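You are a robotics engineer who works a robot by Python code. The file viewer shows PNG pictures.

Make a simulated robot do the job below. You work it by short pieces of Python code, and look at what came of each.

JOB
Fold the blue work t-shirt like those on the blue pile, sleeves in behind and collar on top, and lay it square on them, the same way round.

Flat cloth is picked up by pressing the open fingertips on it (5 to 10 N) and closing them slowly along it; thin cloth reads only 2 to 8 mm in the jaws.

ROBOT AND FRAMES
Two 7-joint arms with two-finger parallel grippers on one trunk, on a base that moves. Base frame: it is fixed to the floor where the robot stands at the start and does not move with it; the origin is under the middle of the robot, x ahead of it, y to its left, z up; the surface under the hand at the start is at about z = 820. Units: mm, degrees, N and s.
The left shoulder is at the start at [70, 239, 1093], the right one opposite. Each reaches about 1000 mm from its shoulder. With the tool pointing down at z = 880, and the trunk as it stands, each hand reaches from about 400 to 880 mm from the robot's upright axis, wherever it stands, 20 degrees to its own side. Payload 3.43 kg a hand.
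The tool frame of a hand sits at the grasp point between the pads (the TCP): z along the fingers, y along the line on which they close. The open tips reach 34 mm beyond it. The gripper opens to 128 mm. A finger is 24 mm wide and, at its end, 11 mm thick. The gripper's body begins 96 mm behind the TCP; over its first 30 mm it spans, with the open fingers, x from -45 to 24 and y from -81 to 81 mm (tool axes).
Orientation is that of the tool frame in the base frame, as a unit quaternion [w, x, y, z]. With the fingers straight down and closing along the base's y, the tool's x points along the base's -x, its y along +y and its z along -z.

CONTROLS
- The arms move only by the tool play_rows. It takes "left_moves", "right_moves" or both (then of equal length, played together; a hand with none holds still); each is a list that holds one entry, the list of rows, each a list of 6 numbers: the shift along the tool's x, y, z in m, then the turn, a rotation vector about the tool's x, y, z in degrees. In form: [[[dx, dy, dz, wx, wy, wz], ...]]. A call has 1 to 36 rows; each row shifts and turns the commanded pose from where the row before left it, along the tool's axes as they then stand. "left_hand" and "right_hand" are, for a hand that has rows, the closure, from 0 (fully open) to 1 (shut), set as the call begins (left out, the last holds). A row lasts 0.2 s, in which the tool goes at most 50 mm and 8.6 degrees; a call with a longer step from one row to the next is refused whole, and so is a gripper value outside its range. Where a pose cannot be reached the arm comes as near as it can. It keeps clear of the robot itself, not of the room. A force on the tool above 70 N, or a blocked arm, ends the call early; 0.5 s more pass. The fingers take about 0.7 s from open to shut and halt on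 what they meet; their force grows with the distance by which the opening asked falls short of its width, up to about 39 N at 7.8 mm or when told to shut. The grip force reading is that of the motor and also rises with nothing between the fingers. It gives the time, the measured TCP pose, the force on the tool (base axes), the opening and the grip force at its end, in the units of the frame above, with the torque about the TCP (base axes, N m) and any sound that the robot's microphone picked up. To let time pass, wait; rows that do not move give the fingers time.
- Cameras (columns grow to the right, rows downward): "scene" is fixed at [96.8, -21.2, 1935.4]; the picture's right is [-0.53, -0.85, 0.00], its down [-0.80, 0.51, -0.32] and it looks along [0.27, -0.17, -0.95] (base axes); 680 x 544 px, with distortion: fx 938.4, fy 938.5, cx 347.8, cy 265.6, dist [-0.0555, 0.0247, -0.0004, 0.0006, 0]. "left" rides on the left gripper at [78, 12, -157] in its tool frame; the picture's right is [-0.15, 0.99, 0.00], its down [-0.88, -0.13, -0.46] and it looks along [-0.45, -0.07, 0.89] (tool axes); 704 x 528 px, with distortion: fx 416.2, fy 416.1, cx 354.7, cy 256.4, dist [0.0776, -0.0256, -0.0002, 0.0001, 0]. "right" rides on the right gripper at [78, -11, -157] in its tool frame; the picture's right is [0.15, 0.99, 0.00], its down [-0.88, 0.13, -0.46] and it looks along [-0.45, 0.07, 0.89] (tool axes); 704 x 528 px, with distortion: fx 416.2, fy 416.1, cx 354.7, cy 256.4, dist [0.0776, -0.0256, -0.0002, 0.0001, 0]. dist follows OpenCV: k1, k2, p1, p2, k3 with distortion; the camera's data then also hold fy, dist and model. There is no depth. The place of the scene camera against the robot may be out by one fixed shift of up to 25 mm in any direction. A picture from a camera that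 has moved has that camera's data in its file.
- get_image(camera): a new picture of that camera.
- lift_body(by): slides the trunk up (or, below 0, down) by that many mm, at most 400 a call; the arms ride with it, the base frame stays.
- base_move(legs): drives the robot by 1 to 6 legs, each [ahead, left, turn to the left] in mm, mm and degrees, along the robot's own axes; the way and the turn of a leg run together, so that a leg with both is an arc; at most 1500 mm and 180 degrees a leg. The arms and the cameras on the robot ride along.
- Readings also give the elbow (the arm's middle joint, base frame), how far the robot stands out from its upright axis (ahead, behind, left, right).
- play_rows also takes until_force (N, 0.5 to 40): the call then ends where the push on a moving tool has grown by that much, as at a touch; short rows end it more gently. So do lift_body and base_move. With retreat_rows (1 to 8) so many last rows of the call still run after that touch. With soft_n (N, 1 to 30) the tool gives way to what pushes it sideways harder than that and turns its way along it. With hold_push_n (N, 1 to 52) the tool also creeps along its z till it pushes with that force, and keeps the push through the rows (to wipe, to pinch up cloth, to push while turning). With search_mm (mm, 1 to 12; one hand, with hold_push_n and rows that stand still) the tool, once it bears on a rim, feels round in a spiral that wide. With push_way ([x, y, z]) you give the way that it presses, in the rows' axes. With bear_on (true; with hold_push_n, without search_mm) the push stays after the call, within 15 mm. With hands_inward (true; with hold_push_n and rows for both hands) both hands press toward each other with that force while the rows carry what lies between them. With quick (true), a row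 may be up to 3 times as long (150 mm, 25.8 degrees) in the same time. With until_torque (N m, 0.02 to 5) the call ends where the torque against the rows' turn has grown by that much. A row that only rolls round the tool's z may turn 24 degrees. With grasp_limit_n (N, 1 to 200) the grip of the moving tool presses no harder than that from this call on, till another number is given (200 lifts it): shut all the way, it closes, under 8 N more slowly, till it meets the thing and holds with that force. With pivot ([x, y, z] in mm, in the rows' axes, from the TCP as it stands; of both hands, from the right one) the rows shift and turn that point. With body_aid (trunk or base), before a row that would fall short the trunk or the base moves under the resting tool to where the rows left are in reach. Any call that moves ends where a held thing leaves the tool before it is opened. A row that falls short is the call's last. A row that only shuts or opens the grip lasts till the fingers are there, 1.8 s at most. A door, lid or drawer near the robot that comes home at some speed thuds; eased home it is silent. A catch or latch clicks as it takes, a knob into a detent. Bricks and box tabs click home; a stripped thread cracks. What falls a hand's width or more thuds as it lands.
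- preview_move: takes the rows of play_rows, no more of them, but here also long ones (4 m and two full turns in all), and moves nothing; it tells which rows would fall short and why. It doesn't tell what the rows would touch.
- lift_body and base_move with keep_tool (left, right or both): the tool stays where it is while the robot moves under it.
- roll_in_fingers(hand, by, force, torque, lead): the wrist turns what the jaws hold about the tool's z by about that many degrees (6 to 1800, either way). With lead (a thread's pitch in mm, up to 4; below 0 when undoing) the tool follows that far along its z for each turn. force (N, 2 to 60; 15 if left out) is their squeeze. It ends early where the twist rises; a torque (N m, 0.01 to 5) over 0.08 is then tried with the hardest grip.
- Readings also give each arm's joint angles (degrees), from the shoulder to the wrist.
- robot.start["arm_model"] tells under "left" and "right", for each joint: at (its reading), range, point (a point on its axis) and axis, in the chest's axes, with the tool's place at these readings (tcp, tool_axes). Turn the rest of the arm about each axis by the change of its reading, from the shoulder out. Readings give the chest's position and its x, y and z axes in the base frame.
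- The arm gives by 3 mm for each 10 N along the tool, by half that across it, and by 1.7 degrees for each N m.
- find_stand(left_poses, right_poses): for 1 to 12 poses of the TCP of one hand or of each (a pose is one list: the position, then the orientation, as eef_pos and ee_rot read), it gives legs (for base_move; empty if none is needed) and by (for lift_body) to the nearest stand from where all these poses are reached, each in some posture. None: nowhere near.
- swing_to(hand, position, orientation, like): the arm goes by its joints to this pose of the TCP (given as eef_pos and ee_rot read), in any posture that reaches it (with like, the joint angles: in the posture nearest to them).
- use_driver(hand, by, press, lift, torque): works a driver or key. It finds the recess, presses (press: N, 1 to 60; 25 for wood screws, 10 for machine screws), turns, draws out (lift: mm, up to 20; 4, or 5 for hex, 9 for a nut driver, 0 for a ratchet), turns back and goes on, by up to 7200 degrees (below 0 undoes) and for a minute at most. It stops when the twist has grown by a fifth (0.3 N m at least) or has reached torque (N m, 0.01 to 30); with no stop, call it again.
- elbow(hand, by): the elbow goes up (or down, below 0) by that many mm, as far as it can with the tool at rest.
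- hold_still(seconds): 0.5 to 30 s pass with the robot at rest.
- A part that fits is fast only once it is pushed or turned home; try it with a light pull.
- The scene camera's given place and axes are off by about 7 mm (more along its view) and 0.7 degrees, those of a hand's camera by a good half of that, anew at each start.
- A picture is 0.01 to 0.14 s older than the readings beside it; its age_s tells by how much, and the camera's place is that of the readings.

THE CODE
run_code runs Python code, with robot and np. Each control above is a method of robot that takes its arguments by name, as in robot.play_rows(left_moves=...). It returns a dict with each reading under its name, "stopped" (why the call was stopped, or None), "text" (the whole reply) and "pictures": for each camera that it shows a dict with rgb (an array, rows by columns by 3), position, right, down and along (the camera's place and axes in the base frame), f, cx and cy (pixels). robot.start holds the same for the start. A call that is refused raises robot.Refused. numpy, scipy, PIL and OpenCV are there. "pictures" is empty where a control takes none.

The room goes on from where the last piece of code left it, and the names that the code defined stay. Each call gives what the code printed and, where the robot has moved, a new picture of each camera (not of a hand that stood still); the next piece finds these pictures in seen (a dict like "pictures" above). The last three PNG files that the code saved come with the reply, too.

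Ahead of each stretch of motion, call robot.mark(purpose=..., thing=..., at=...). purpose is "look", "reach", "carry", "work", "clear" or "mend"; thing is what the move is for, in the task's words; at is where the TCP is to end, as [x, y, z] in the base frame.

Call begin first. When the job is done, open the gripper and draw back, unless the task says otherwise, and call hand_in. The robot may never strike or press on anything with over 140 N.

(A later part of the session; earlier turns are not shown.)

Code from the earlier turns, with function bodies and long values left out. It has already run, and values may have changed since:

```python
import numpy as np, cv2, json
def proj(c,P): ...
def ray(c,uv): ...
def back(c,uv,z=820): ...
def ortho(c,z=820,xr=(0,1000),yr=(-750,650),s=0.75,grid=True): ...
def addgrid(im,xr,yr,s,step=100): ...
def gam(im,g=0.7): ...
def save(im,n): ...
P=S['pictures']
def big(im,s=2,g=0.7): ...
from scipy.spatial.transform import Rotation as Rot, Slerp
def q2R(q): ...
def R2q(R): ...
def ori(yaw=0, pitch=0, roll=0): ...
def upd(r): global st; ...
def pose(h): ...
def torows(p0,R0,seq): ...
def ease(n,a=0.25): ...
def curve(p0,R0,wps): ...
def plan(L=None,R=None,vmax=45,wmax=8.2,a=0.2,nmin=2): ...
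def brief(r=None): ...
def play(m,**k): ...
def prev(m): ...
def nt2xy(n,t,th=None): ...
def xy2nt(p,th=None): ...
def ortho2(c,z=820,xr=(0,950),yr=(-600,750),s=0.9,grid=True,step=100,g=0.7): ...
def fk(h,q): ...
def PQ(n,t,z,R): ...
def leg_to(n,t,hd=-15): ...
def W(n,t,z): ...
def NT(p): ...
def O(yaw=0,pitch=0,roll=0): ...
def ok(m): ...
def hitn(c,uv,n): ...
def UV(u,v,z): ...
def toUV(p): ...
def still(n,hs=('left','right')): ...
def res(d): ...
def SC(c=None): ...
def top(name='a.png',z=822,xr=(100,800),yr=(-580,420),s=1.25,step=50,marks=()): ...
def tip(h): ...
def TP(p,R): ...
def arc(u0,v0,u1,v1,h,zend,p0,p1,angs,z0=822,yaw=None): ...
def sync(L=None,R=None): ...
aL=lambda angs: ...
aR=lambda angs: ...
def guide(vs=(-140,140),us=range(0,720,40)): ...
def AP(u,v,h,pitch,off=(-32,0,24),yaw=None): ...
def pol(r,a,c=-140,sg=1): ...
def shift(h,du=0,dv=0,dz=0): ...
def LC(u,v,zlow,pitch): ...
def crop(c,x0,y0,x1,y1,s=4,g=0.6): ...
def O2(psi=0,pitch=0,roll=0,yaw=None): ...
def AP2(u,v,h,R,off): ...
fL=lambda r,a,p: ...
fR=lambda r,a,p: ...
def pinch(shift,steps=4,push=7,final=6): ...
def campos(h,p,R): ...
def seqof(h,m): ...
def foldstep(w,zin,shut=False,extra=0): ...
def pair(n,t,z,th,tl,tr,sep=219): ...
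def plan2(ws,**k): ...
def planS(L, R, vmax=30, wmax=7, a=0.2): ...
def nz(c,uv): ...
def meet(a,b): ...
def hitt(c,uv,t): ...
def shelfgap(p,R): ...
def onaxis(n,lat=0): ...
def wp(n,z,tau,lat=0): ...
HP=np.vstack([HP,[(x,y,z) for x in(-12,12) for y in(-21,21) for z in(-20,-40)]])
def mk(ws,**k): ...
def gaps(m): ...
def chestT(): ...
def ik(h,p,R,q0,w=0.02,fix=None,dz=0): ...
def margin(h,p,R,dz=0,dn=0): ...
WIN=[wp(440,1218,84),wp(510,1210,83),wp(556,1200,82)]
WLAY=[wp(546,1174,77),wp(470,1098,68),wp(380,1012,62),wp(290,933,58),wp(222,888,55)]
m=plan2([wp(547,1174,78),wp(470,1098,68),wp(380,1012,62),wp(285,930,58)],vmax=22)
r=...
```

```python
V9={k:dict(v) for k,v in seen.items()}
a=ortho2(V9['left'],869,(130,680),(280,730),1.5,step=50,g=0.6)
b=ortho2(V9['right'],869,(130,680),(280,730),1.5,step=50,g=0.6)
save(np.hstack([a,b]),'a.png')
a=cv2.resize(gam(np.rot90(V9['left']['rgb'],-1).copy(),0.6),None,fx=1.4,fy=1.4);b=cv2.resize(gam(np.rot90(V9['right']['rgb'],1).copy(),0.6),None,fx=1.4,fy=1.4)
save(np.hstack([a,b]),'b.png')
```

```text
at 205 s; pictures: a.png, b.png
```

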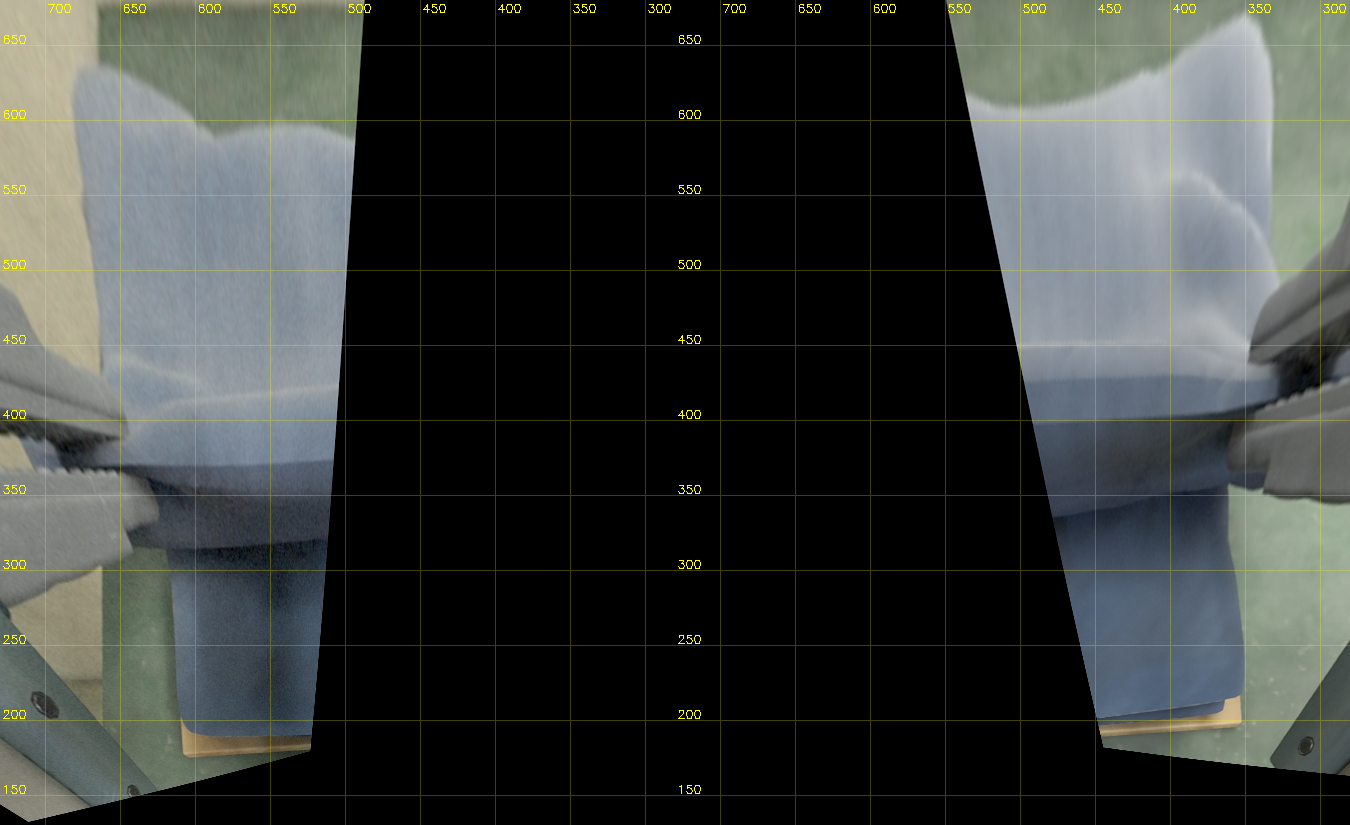

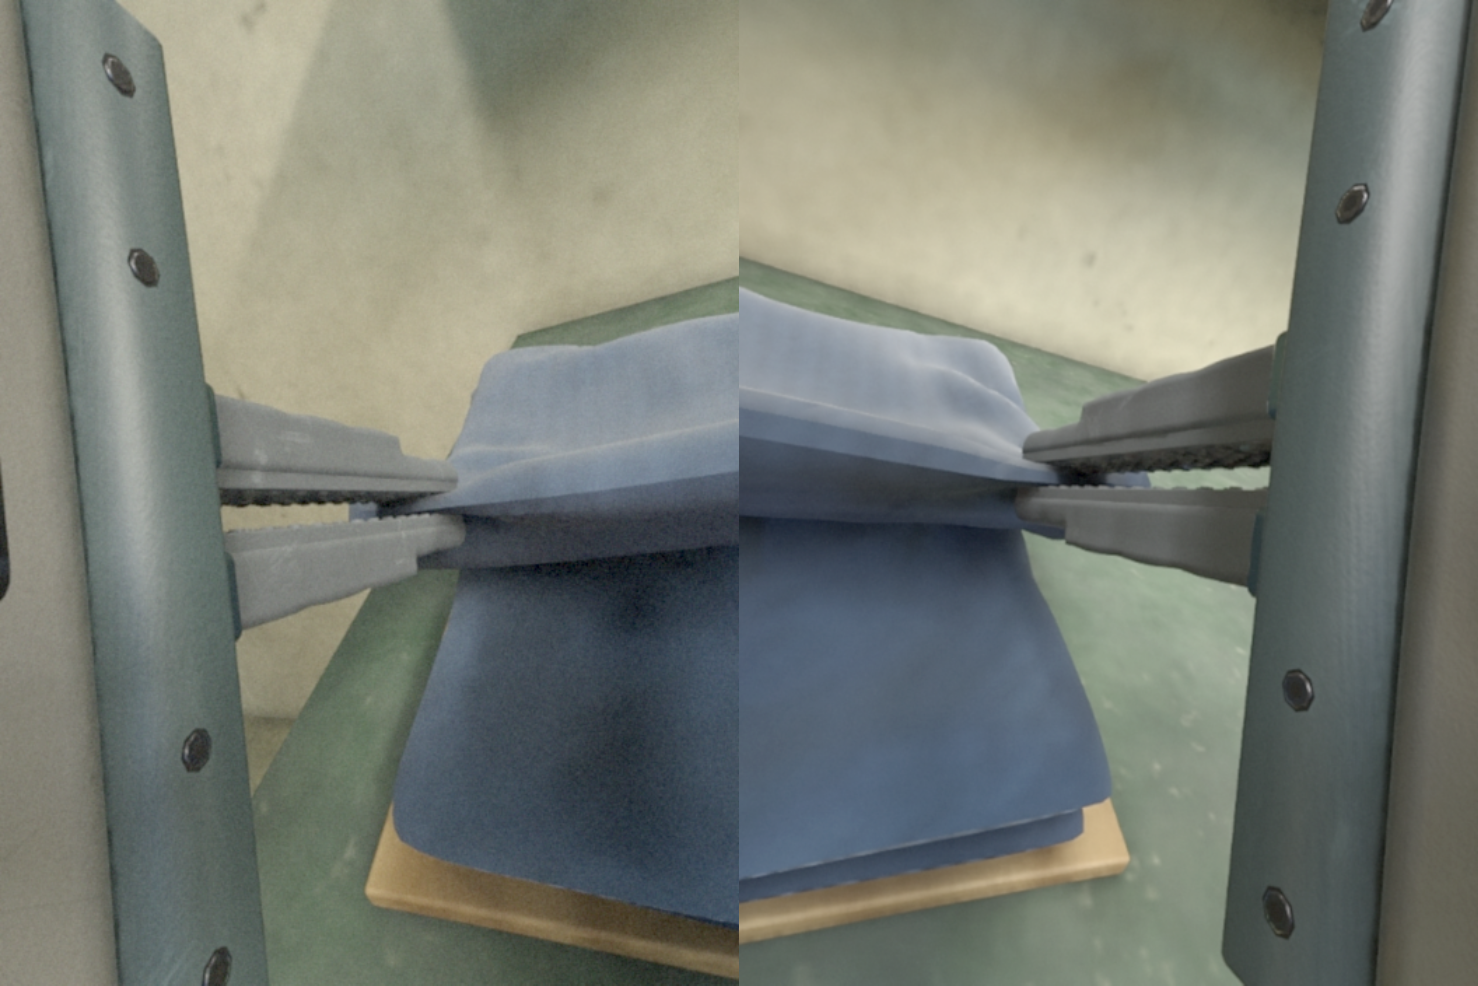

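```python
def wq(n,z,tau,lat=-4,th=96.5): return (*onaxis(n,lat),z,th,tau,tau)
WEND=[wq(250,904,57,-2.5),wq(223,890,56)]
WOUT=[wq(205,900,56),wq(178,914,53),wq(168,960,45),wq(225,1060,28)]
m=mk(WEND+WOUT,vmax=20);ok(m)
m=mk(WEND,vmax=12)
if ok(m):
    r=play(m);brief(r);print(NT(tip('left')),NT(tip('right')))
```

```text
19 rows; left hand would fall short: row 7, 8, 9, 10, 11 (row 7: joint 4 at its end (1 is at the shoulder); short by 16.0 mm and 1.0 degrees; another posture of the arm reaches the last pose; with body_aid the robot looks for a place from which the rows are in reach)
right hand would fall short: row 7, 8, 9, 10, 11, 12 (row 7: joint 4, 5 at its end (1 is at the shoulder); short by 22.0 mm and 1.0 degrees; another posture of the arm reaches the last pose; with body_aid the robot looks for a place from which the rows are in reach)
8 rows; every row is in reach
stopped: None
left [333.1 522.7 909.4] [ 0.304 -0.562  0.68  -0.36 ] F [3.3, -4.3, -0.2] open 5.9 grip 38.5 elb [362.0, 774.0, 1173.0] J [92.8, 19.0, -121.8, 142.3, -154.9, 108.9, 41.7]
right [293.1 307.5 908.1] [0.363 0.68  0.561 0.301] F [1.7, -0.8, 0.1] open 6.8 grip 31.6 elb [160.0, 65.0, 1219.0] J [100.1, 23.1, -131.5, 143.0, -162.9, 94.9, 40.4]
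t 207.1 base [-196.7, 559.8, -14.5] chest [-192.4, 556.3, 1169.1]
[214.62634501 593.44303796 890.49316378] [231.73262883 374.9475741  889.22886059]
at 207 s; pictures: scene, right, left
```

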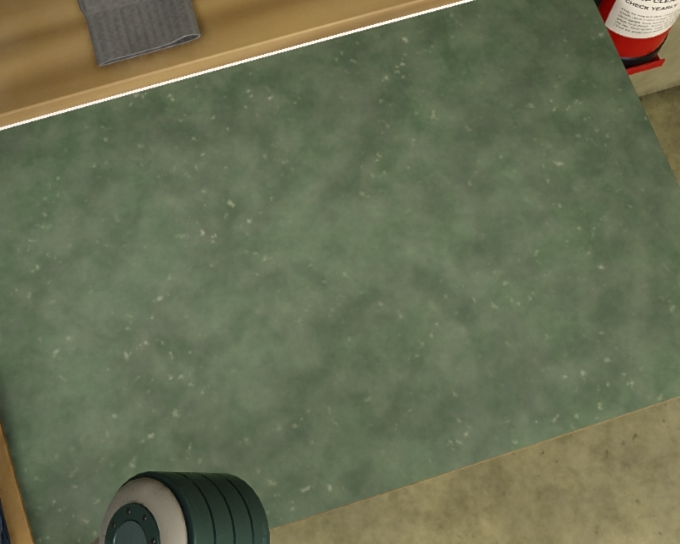

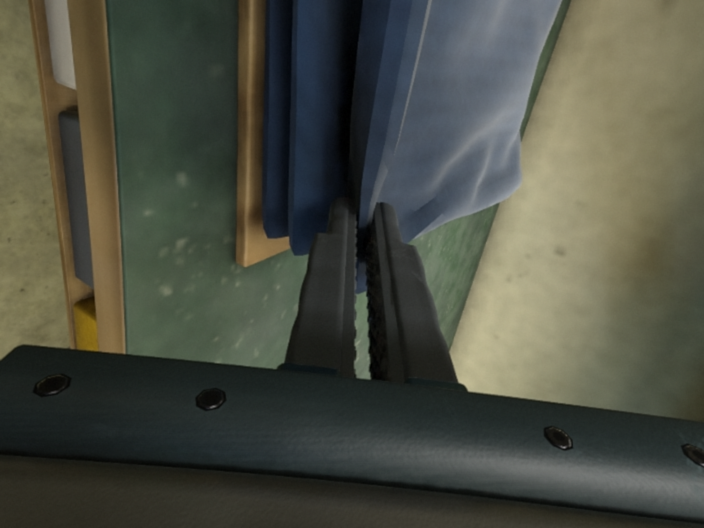

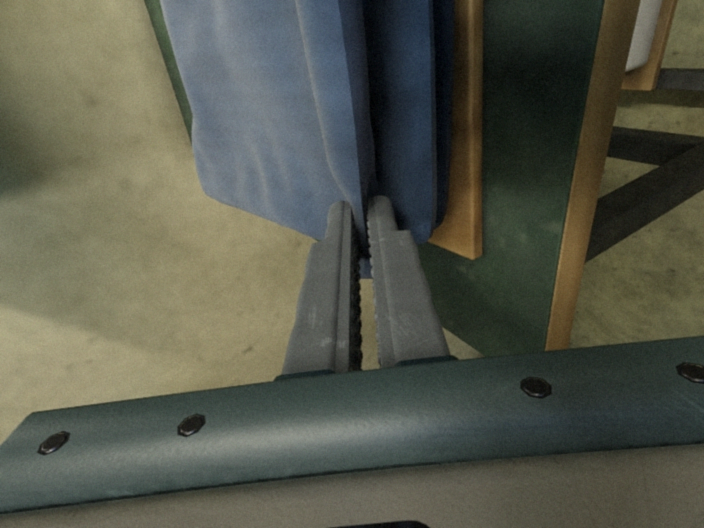

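```python
V10={k:dict(v) for k,v in seen.items()}
a=cv2.resize(gam(np.rot90(V10['left']['rgb'],-1).copy(),0.6),None,fx=1.4,fy=1.4);b=cv2.resize(gam(np.rot90(V10['right']['rgb'],1).copy(),0.6),None,fx=1.4,fy=1.4)
save(np.hstack([a,b]),'b.png')
a=ortho2(V10['left'],890,(130,680),(280,730),1.5,step=50,g=0.6)
b=ortho2(V10['right'],890,(130,680),(280,730),1.5,step=50,g=0.6)
save(np.hstack([a,b]),'a.png')
print(NT(V10['left']['position']),NT(V10['right']['position']))
```

```text
[ 55.85939873 502.06492366 986.2       ] [ 61.34984788 441.00540378 985.8       ]
at 207 s; pictures: b.png, a.png
```

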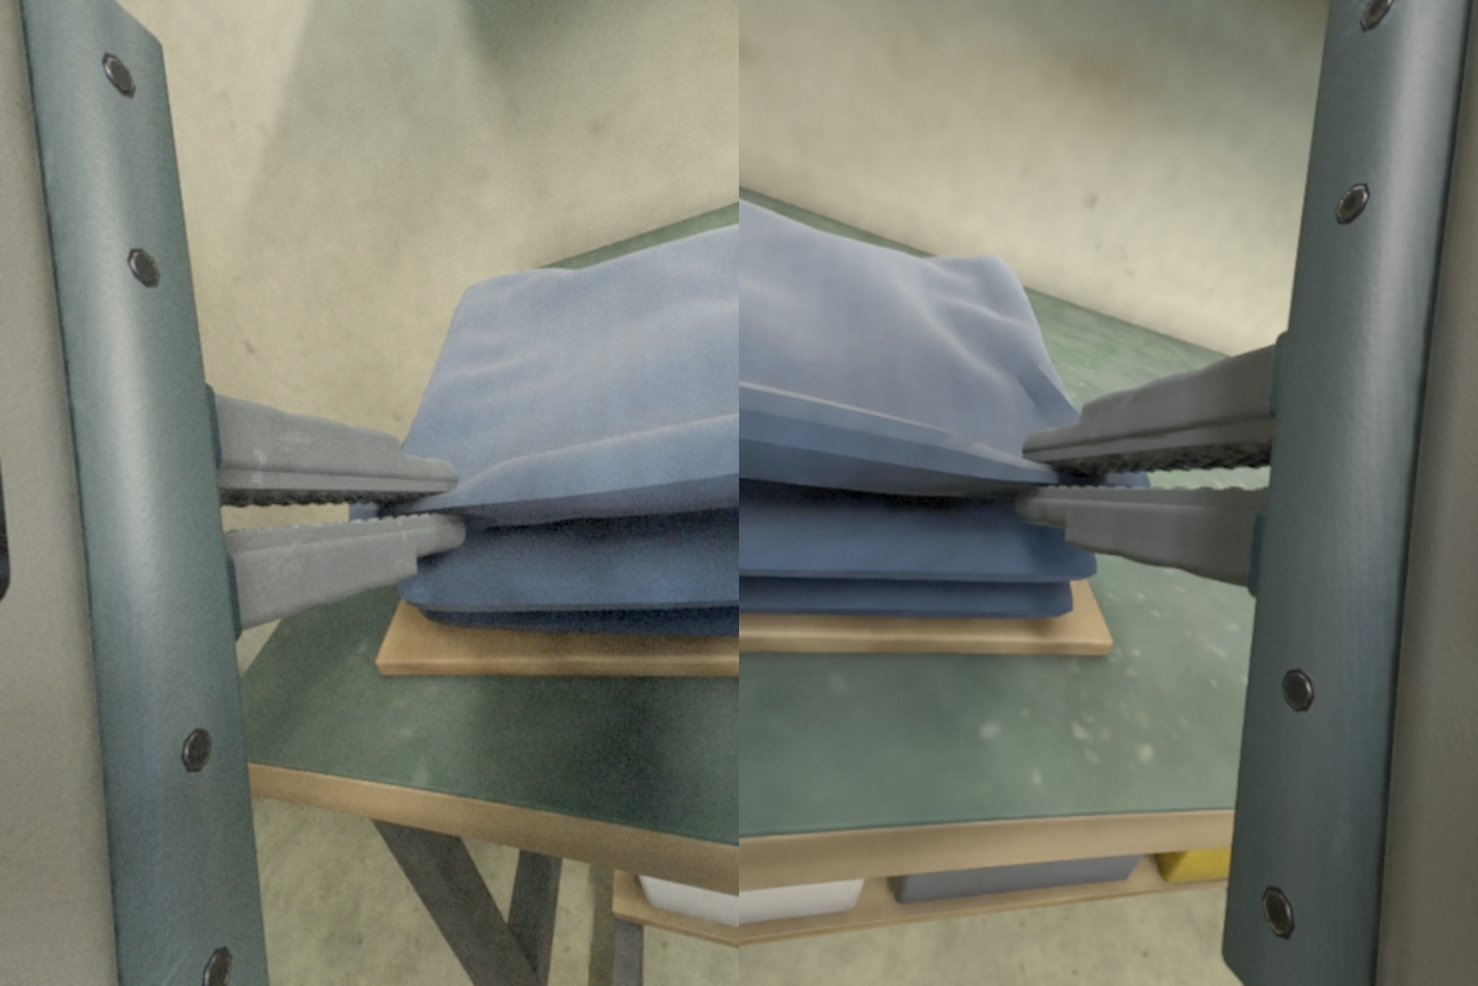

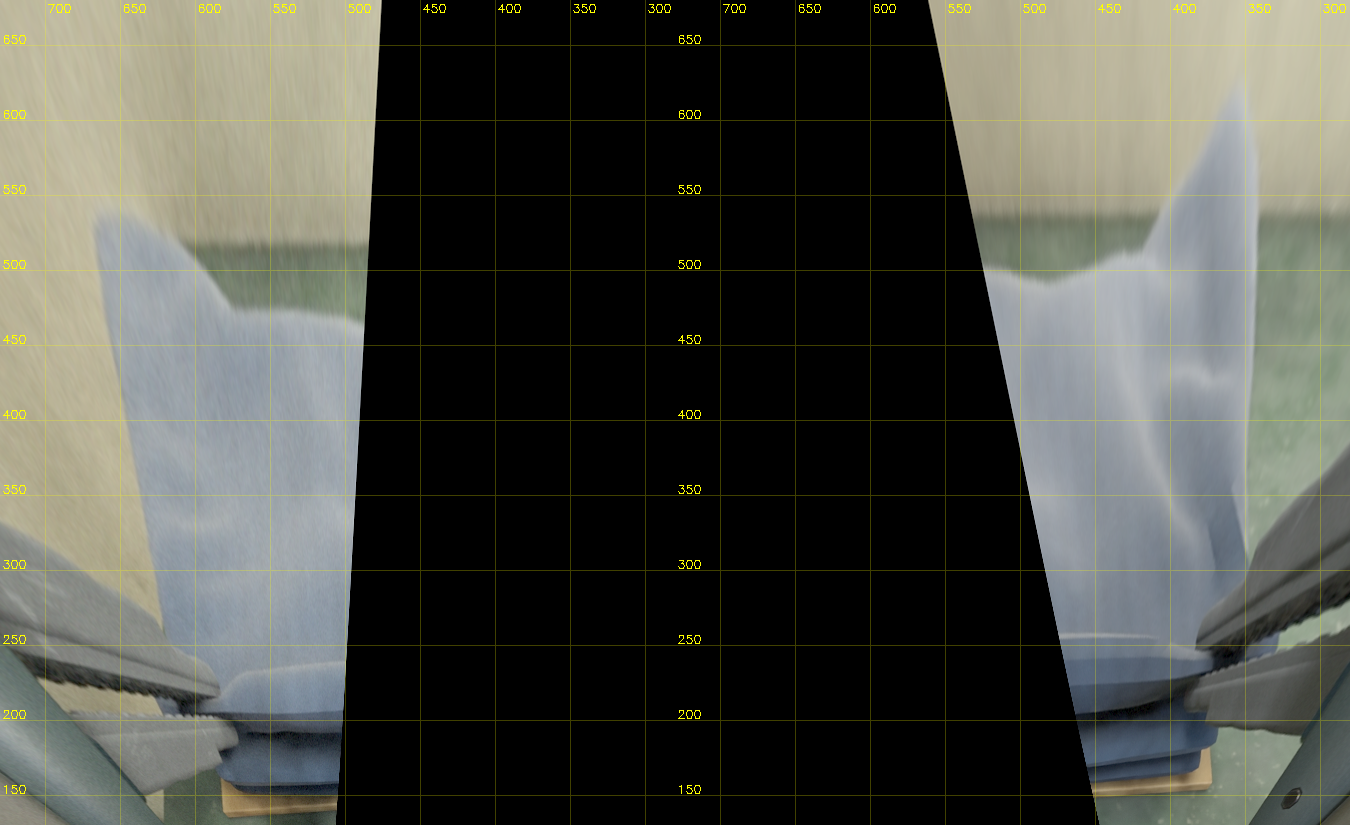

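```python
robot.mark(purpose='clear',thing='blue work t-shirt on the blue pile',at=[float(x) for x in pair(*wq(160,897,56))[1][0]])
m=mk([wq(226,896.5,56)],vmax=5)
if ok(m):
    r=play(m,left_hand=0.766,right_hand=0.766);brief(r)
    r=upd(robot.base_move(legs=[[-68,-5,0]]));brief(r);print(NT(tip('left')),NT(tip('right')))
```

```text
2 rows; every row is in reach
stopped: None
left [335.6 522.4 915.4] [ 0.297 -0.566  0.679 -0.361] F [2.3, -4.1, -0.6] open 30.0 grip 0.2 elb [362.0, 781.0, 1178.0] J [93.6, 19.8, -120.9, 142.5, -154.2, 107.7, 41.4]
right [296.  306.9 915.5] [0.361 0.678 0.565 0.301] F [0.6, -1.2, 0.1] open 29.7 grip 0.1 elb [156.0, 61.0, 1227.0] J [101.2, 23.8, -131.1, 143.2, -162.2, 93.6, 39.5]
t 208.7 base [-196.7, 559.8, -14.5] chest [-192.5, 556.6, 1169.1]
stopped: None
left [269.5 535.7 915. ] [ 0.297 -0.567  0.679 -0.36 ] F [2.6, -3.9, -0.3] open 30.0 grip 0.1 elb [294.0, 794.0, 1179.0] J [93.6, 19.9, -120.9, 142.5, -154.2, 107.6, 41.3]
right [230.1 319.9 915.5] [0.358 0.679 0.566 0.3  ] F [0.6, -1.2, 0.1] open 29.7 grip 0.0 elb [90.0, 74.0, 1228.0] J [101.4, 23.9, -130.9, 143.1, -161.6, 93.2, 39.4]
t 210.5 base [-264.4, 572.2, -14.9] chest [-258.9, 568.6, 1169.1]
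[149.6494873  589.34452958 895.80599277] [167.45417316 370.89283139 896.34166749]
at 210 s; pictures: scene, right, left
```

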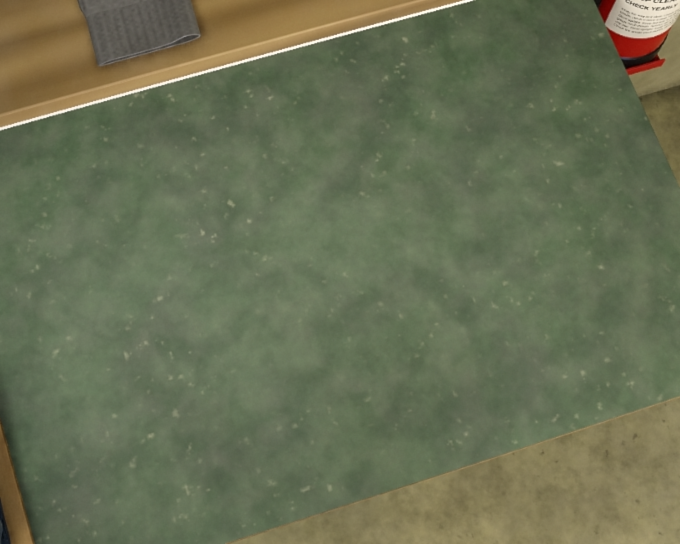

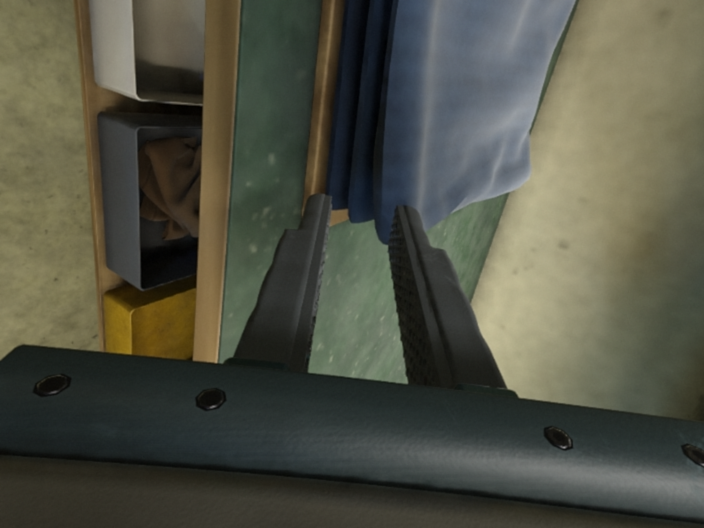

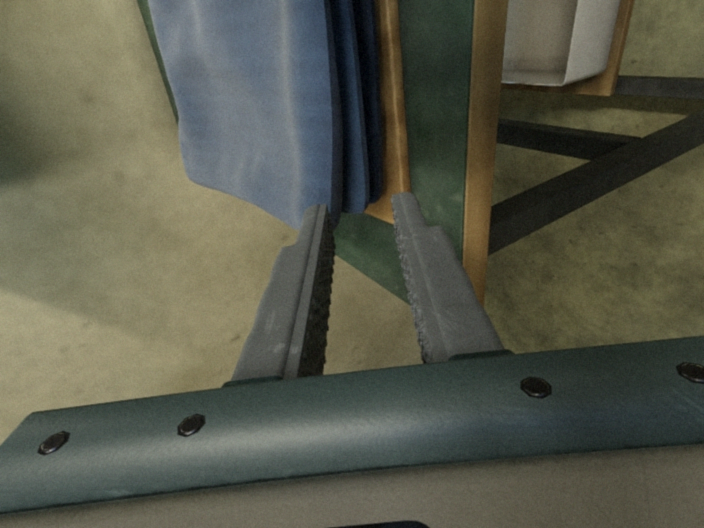

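```python
WUP=[wq(163,950,48),wq(215,1020,35),wq(290,1055,20)]
robot.mark(purpose='clear',thing='blue work t-shirt on the blue pile',at=[float(x) for x in pair(*WUP[-1])[1][0]])
m=plan2(WUP,vmax=35)
if ok(m):
    r=play(m);brief(r);print(NT(tip('left')),NT(tip('right')))
```

```text
shelf gap L [427, 401, 373, 338, 299, 262, 222, 181, 163]
shelf gap R [411, 385, 357, 322, 283, 245, 205, 164, 146]
sep [219, 219, 218, 218, 218, 218, 218, 219, 218]
cam [60, 59, 58, 58, 59, 59, 59, 59, 59]
9 rows; every row is in reach
stopped: None
left [ 414.   507.  1087.8] [ 0.11  -0.631  0.757 -0.134] F [1.3, -1.9, -0.5] open 30.0 grip 0.0 elb [265.0, 855.0, 1307.0] J [111.1, 27.8, -98.1, 98.9, -90.8, 83.6, -14.8]
right [ 374.3  292.4 1087.8] [0.132 0.758 0.629 0.111] F [0.3, -0.5, -0.3] open 29.7 grip 0.1 elb [42.0, 85.0, 1369.0] J [121.7, 24.7, -115.1, 95.9, -80.4, 67.7, -26.9]
t 213.0 base [-264.4, 572.2, -14.9] chest [-258.8, 568.8, 1169.1]
[ 280.24424527  597.72436142 1055.84122381] [ 297.38004266  380.26874307 1055.82276114]
at 213 s; pictures: scene, right, left
```

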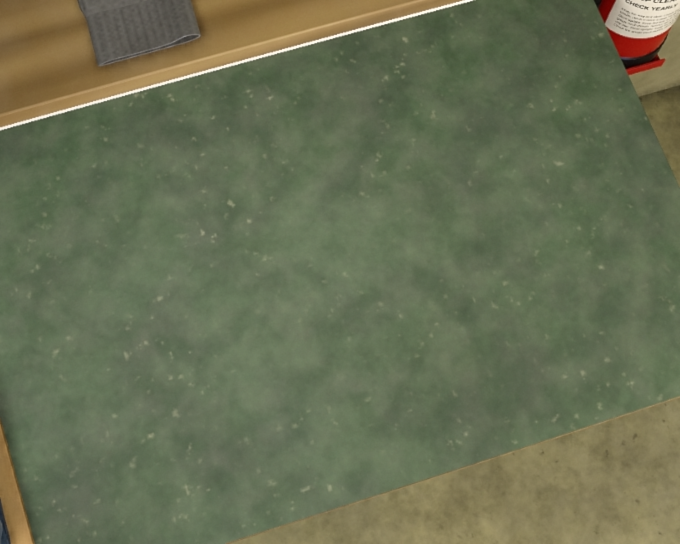

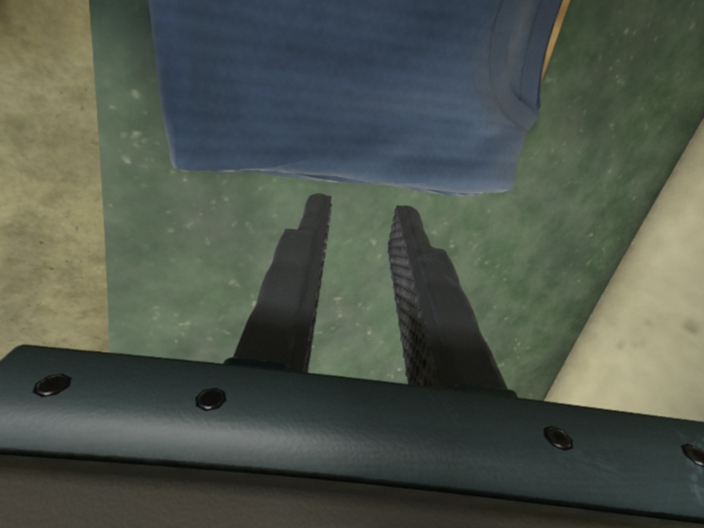

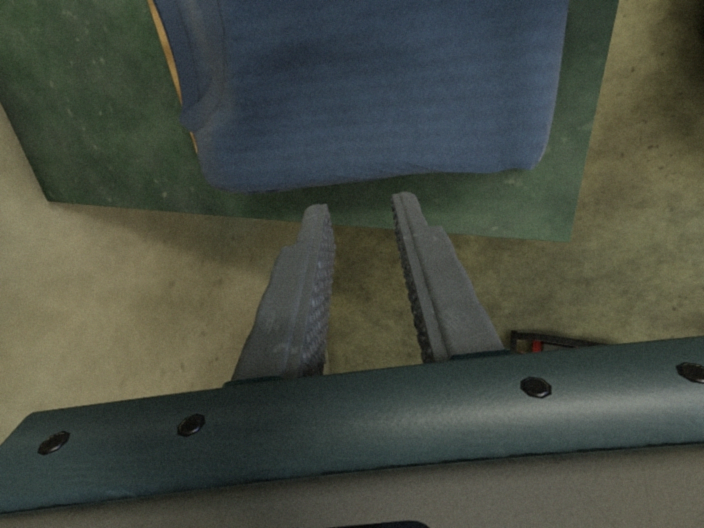

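```python
V11={k:dict(v) for k,v in seen.items()}
xr=(130,620);yr=(300,700);s=1.7
def ov(im):
    P_=np.array([(216,351),(190,612),(522,650),(543,372)])
    q=np.stack([(yr[1]-P_[:,1])*s,(xr[1]-P_[:,0])*s],1).astype(np.int32)
    cv2.polylines(im,[q],True,(255,60,60),1);return im
z=888
a=ortho2(V11['left'],z,xr,yr,s,grid=False,g=0.6);b=ortho2(V11['right'],z,xr,yr,s,grid=False,g=0.6)
c=a.copy();k=int((yr[1]-492)*s);c[:,k:]=b[:,k:]
save(np.hstack([c,ov(addgrid(c.copy(),xr,yr,s,50))]),'a.png')
a=cv2.resize(gam(np.rot90(V11['left']['rgb'][:260],-1).copy(),0.6),None,fx=2.2,fy=2.2,interpolation=cv2.INTER_CUBIC);b=cv2.resize(gam(np.rot90(V11['right']['rgb'][:260],1).copy(),0.6),None,fx=2.2,fy=2.2,interpolation=cv2.INTER_CUBIC)
save(np.hstack([a,b])[200:1350],'b.png')
a=cv2.resize(gam(np.rot90(V10['left']['rgb'],-1).copy(),0.6),None,fx=1.4,fy=1.4)
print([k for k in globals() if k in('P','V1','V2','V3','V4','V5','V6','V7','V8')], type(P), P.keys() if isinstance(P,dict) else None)
```

```text
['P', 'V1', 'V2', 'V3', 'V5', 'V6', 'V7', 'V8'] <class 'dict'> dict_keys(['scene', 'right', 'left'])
at 213 s; pictures: a.png, b.png
```

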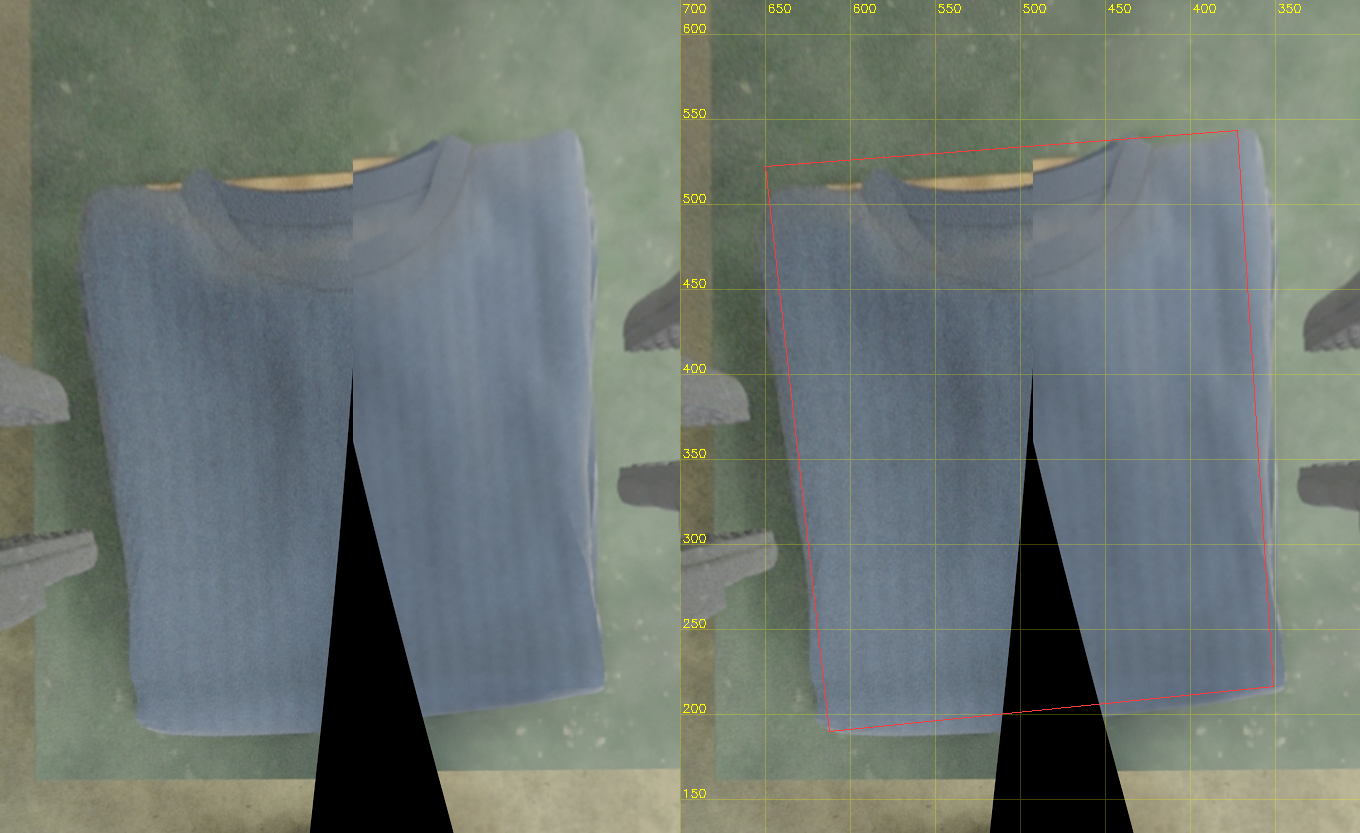

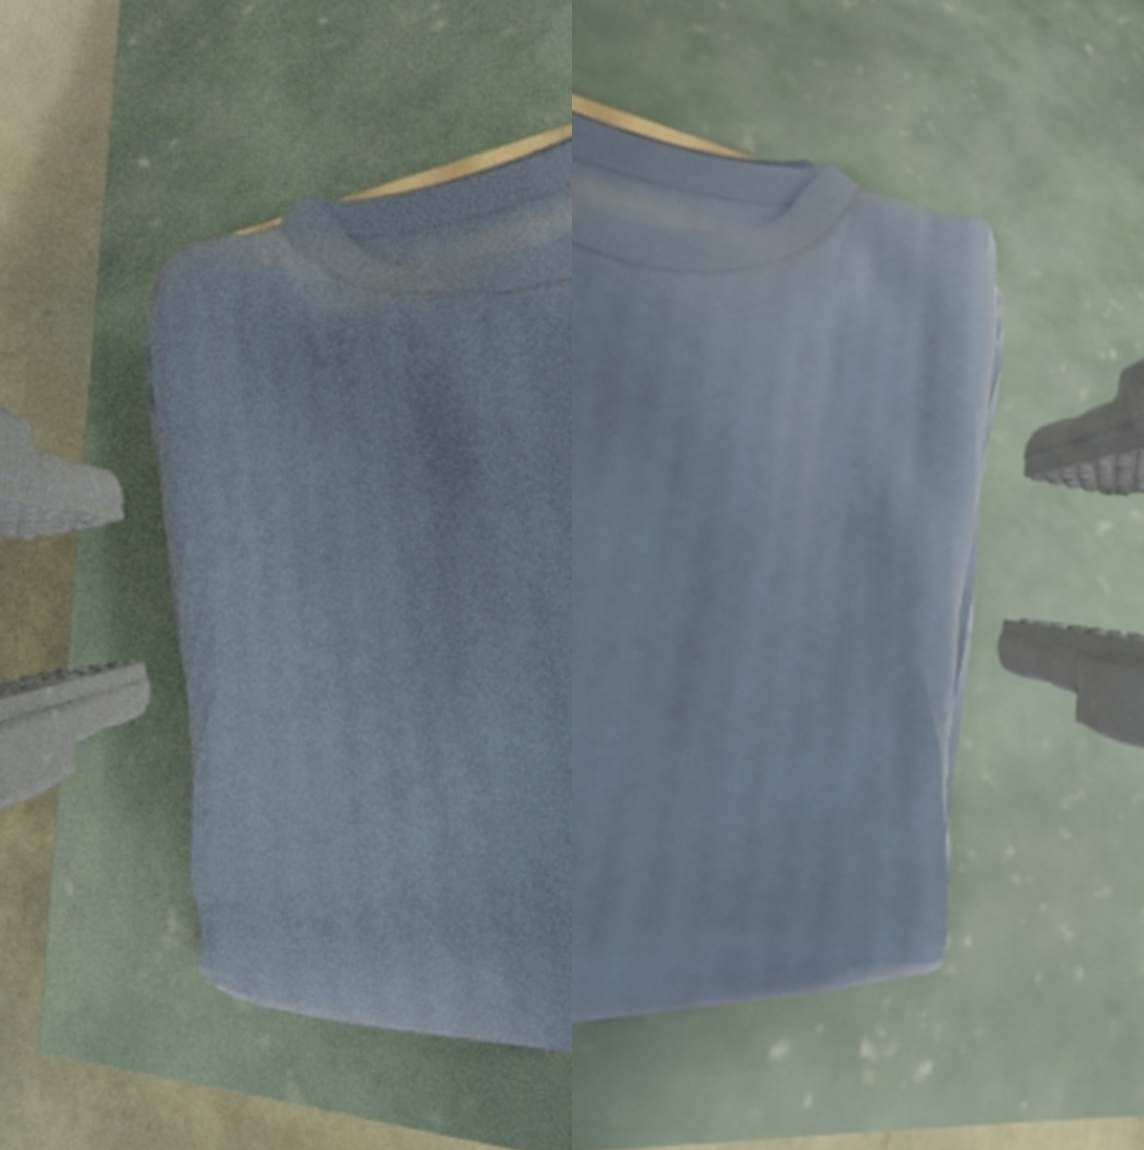

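```python
def tri(c1,u1,c2,u2):
    o1,o2=np.array(c1['position']),np.array(c2['position']);d1=ray(c1,np.array([u1],float))[0];d2=ray(c2,np.array([u2],float))[0]
    s=np.linalg.lstsq(np.stack([d1,-d2],1),o2-o1,rcond=None)[0];a=o1+s[0]*d1;b=o2+s[1]*d2
    return np.round(NT((a+b)/2)),round(float(np.linalg.norm(a-b)),1)
print('far right',tri(V10['right'],(521,183),V11['right'],(513,187)))
print('far left',tri(V10['left'],(205,192),V11['left'],(212,182)))
def cr(c,x0,y0,x1,y1,f=4): return cv2.resize(gam(np.ascontiguousarray(c['rgb'][y0:y1,x0:x1]),0.6),None,fx=f,fy=f,interpolation=cv2.INTER_CUBIC)
save(np.vstack([np.hstack([cr(V10['right'],400,0,580,240,3),cr(V11['right'],400,0,580,240,3)]),np.hstack([cr(V10['left'],140,0,320,240,3),cr(V11['left'],140,0,320,240,3)])]),'a.png')
# earlier views of the pile, for comparison
ims=[]
for nm in ['V5','V6','V7','V8']:
    v=globals()[nm]
    for h in('left','right'):
        if h in v:
            print(nm,h,np.round(NT(v[h]['position'])),np.round(NT(v[h]['along']),2));ims.append(cv2.resize(gam(v[h]['rgb'],0.6),None,fx=0.55,fy=0.55))
while len(ims)%4: ims.append(ims[0]*0)
save(np.vstack([np.hstack(ims[i:i+4]) for i in range(0,len(ims),4)]),'b.png')
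```

```text
far right (array([528., 369., 906.]), 0.6)
far left (array([492., 647., 897.]), 11.8)
V5 left [ 533.  334. 1049.] [ 0.44 -0.39 -0.81]
V5 right [ 462.  269. 1065.] [-0.46 -0.12 -0.88]
V6 left [ 498.   47. 1095.] [ 0.47 -0.51 -0.72]
V6 right [ 437.  -26. 1126.] [-0.44 -0.22 -0.87]
V7 left [ 279.  184. 1165.] [ 0.89 -0.4  -0.21]
V7 right [ 270.   92. 1270.] [-0.01 -0.72 -0.69]
V8 left [ 148.  212. 1226.] [0.86 0.51 0.  ]
V8 right [ 152.  149. 1227.] [ 0.92 -0.39 -0.  ]
at 213 s; pictures: a.png, b.png
```

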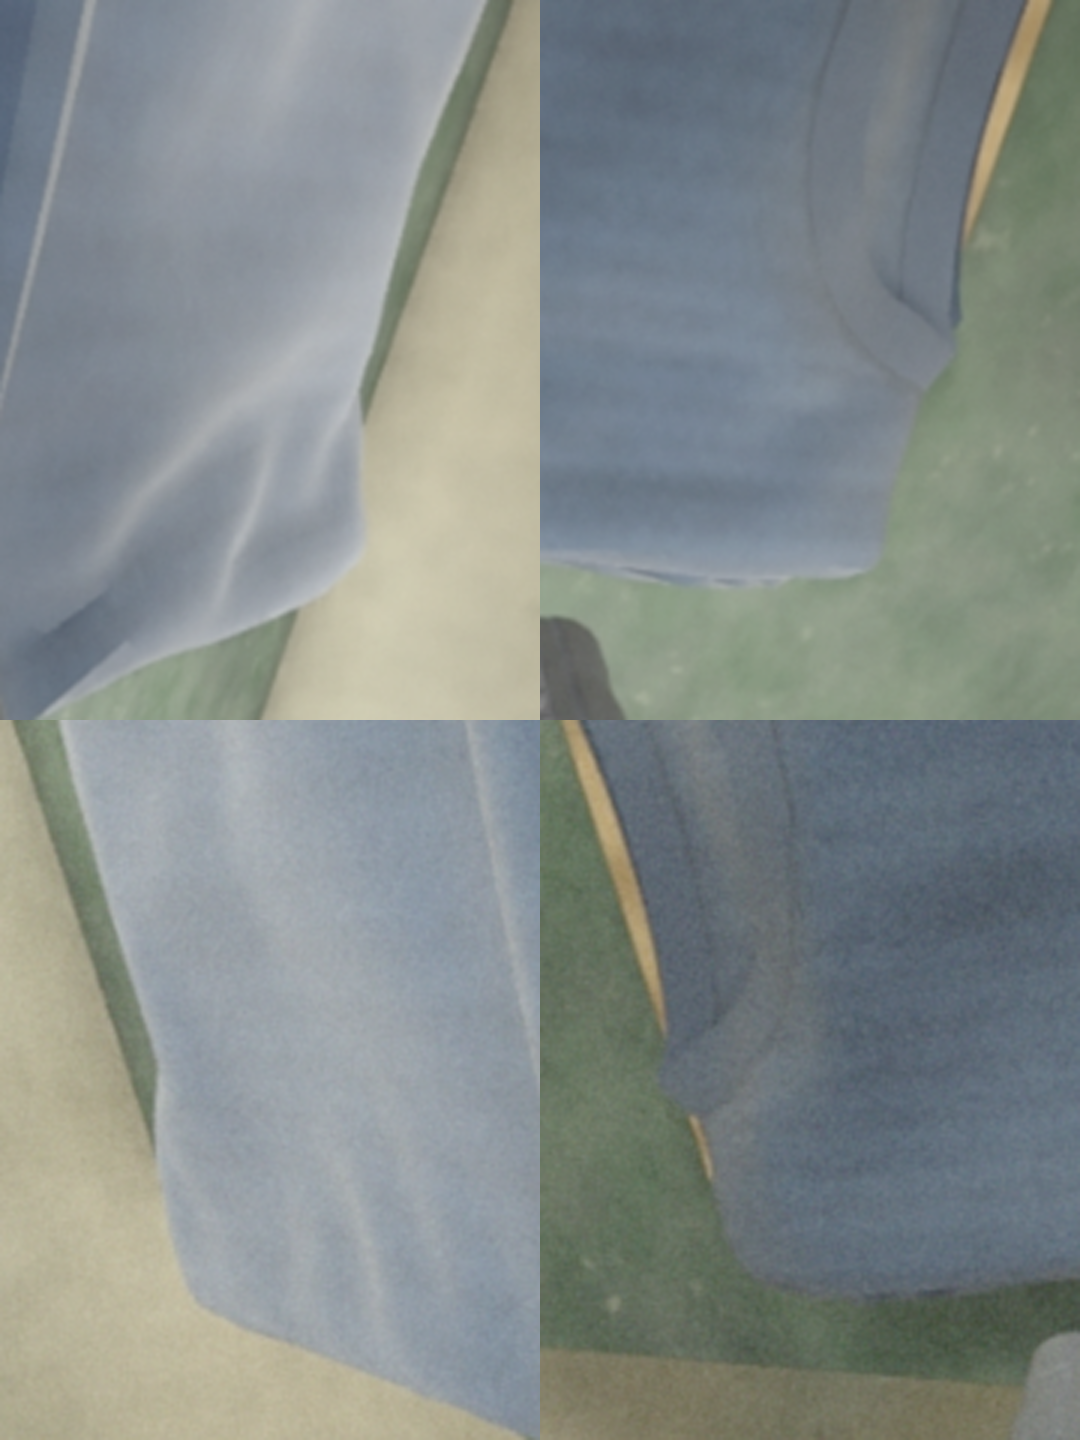

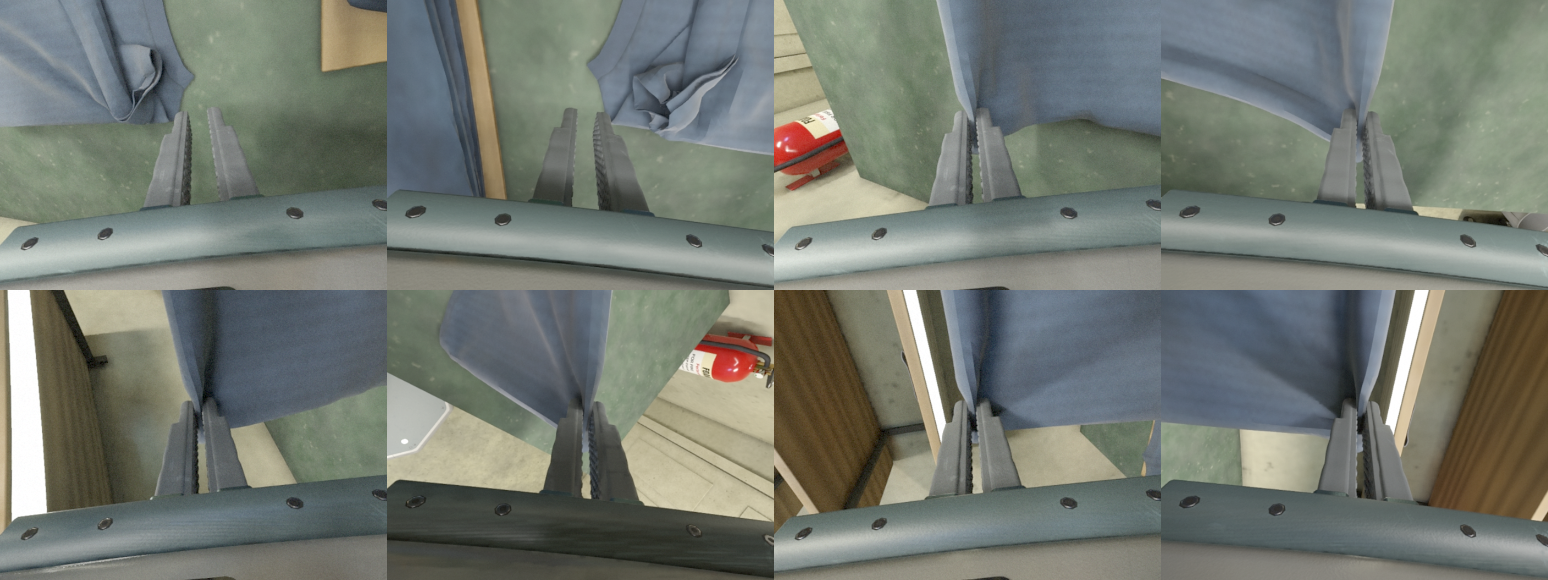

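```python
def dirW(v): return W(*v)-W(0,0,0)
zt=dirW((0.36,0.86,-0.36));zt/=np.linalg.norm(zt)
xt=np.array([0,0,1.])-zt*zt[2];xt/=np.linalg.norm(xt)
RL=Rot.from_matrix(np.stack([xt,np.cross(zt,xt),zt],1))
pr=W(375,80,1035)-RL.apply([78,-11,-157])
print(NT(pr),NT(pr+RL.apply([0,0,34])))
p0,R0=pose('right');Rm=Slerp([0,1],Rot.concatenate([R0,RL]))(0.55)
pl=TP(W(170,650,1075),O2(0,0,-20,yaw=4.5))
m=plan(L=[pl],R=[(W(360,235,1020),Rm),(pr,RL)],vmax=40,wmax=8)
print([tuple(np.round(NT(p+R.apply([0,0,34]))).astype(int)) for p,R in seqof('right',m)])
print(gaps(m),[int(NT(p+R.apply(HP))[:,2].min()) for p,R in seqof('right',m)])
good=ok(m)
if good:
    robot.mark(purpose='look',thing='edge of the blue pile with the folded t-shirt',at=[float(x) for x in pr])
    r=play(m,left_hand=0,right_hand=0);brief(r)
```

```text
[430.85152439 184.93586778 905.68228707] [443.09887501 214.19342758 893.43493646]
[(np.int64(301), np.int64(372), np.int64(1054)), (np.int64(308), np.int64(355), np.int64(1050)), (np.int64(319), np.int64(332), np.int64(1043)), (np.int64(330), np.int64(311), np.int64(1034)), (np.int64(341), np.int64(293), np.int64(1024)), (np.int64(353), np.int64(276), np.int64(1013)), (np.int64(364), np.int64(262), np.int64(1002)), (np.int64(375), np.int64(250), np.int64(989)), (np.int64(387), np.int64(240), np.int64(975)), (np.int64(401), np.int64(231), np.int64(957)), (np.int64(414), np.int64(224), np.int64(938)), (np.int64(429), np.int64(218), np.int64(916)), (np.int64(438), np.int64(215), np.int64(901)), (np.int64(443), np.int64(214), np.int64(893))]
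[167, 111] [1048, 1044, 1035, 1026, 1015, 1003, 991, 978, 963, 945, 926, 904, 889, 879]
14 rows; every row is in reach
stopped: None
left [ 334.6  595.3 1106.9] [-0.012  0.089  0.981 -0.172] F [0.9, -1.3, -0.1] open 128.0 grip 0.1 elb [234.0, 987.0, 1253.0] J [104.8, 46.8, -84.9, 106.5, -68.1, 83.7, -113.7]
right [465.9  65.8 906.1] [-0.248  0.739  0.367  0.507] F [0.5, -1.3, 1.7] open 127.7 grip 0.1 elb [17.0, 7.0, 1065.0] J [72.2, 37.3, -78.8, 38.0, -27.4, 64.7, -93.0]
t 216.8 base [-264.4, 572.2, -14.9] chest [-258.7, 568.4, 1168.7]
at 217 s; pictures: scene, right, left
```

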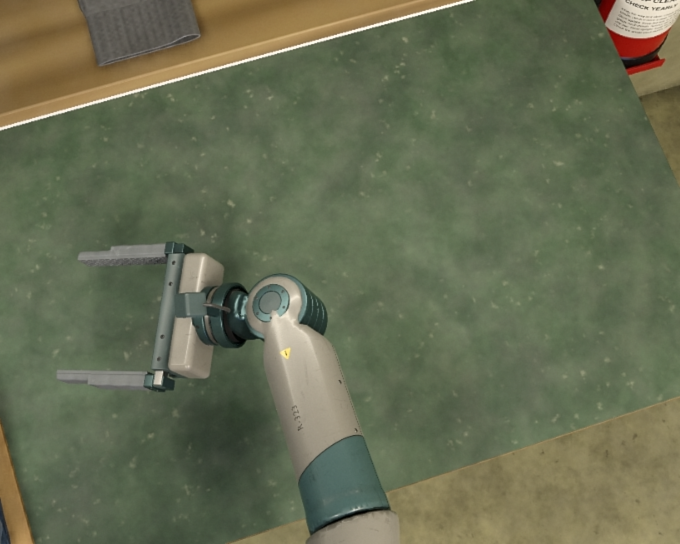

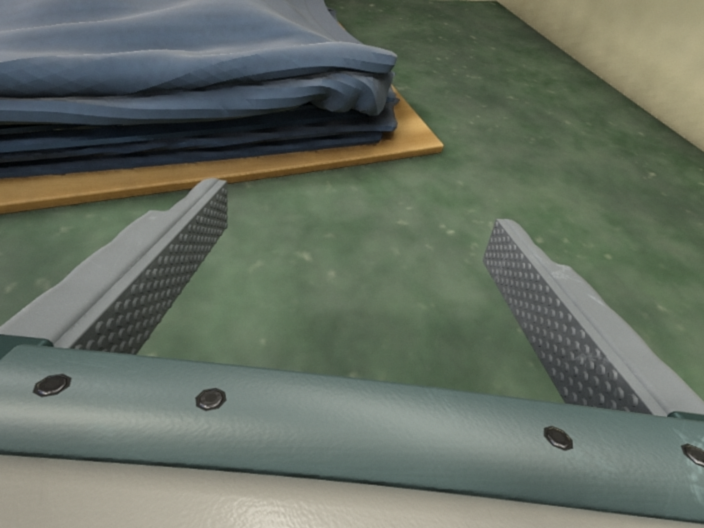

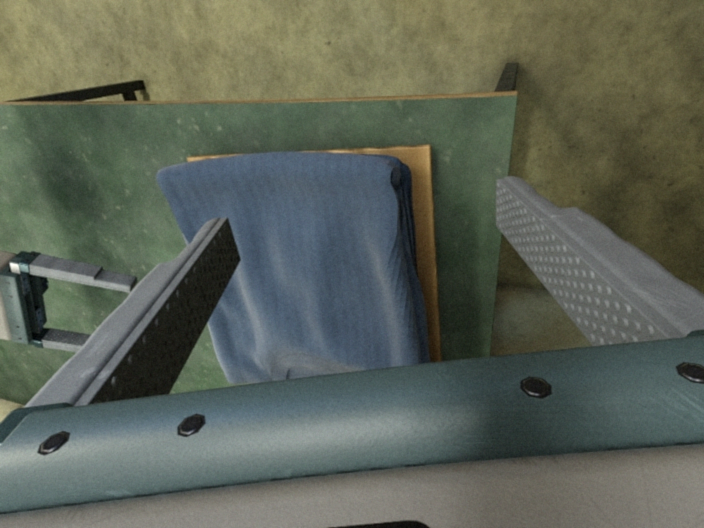

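```python
V12={k:dict(v) for k,v in seen.items()}
save(cr(V12['right'],0,0,470,220,3),'a.png')
save(cr(V12['left'],140,120,470,400,4),'b.png')
c=V12['right']
def hitt(c,uv,t):
    d=NT(ray(c,np.array(uv,float)));o=NT(c['position']);return np.round(o+d*((t-o[1])/d[:,1:2]))
print(hitt(c,[(395,55),(390,72),(350,72),(350,112),(388,112),(396,128),(378,142),(310,103)],368))
print(hitt(c,[(200,55),(200,80),(200,95),(200,118),(200,160)],360))
print(hitt(c,[(20,62),(20,95),(20,122),(20,175)],356))
print(np.round(NT(back(c,np.array([(443,146.)]),832))))
```

```text
[[530. 368. 902.]
 [529. 368. 889.]
 [496. 368. 890.]
 [500. 368. 858.]
 [534. 368. 856.]
 [546. 368. 840.]
 [531. 368. 827.]
 [466. 368. 867.]]
[[391. 360. 906.]
 [389. 360. 890.]
 [388. 360. 880.]
 [385. 360. 864.]
 [380. 360. 829.]]
[[299. 356. 903.]
 [292. 356. 884.]
 [285. 356. 867.]
 [271. 356. 830.]]
[[585. 347. 832.]]
at 217 s; pictures: a.png, b.png
```

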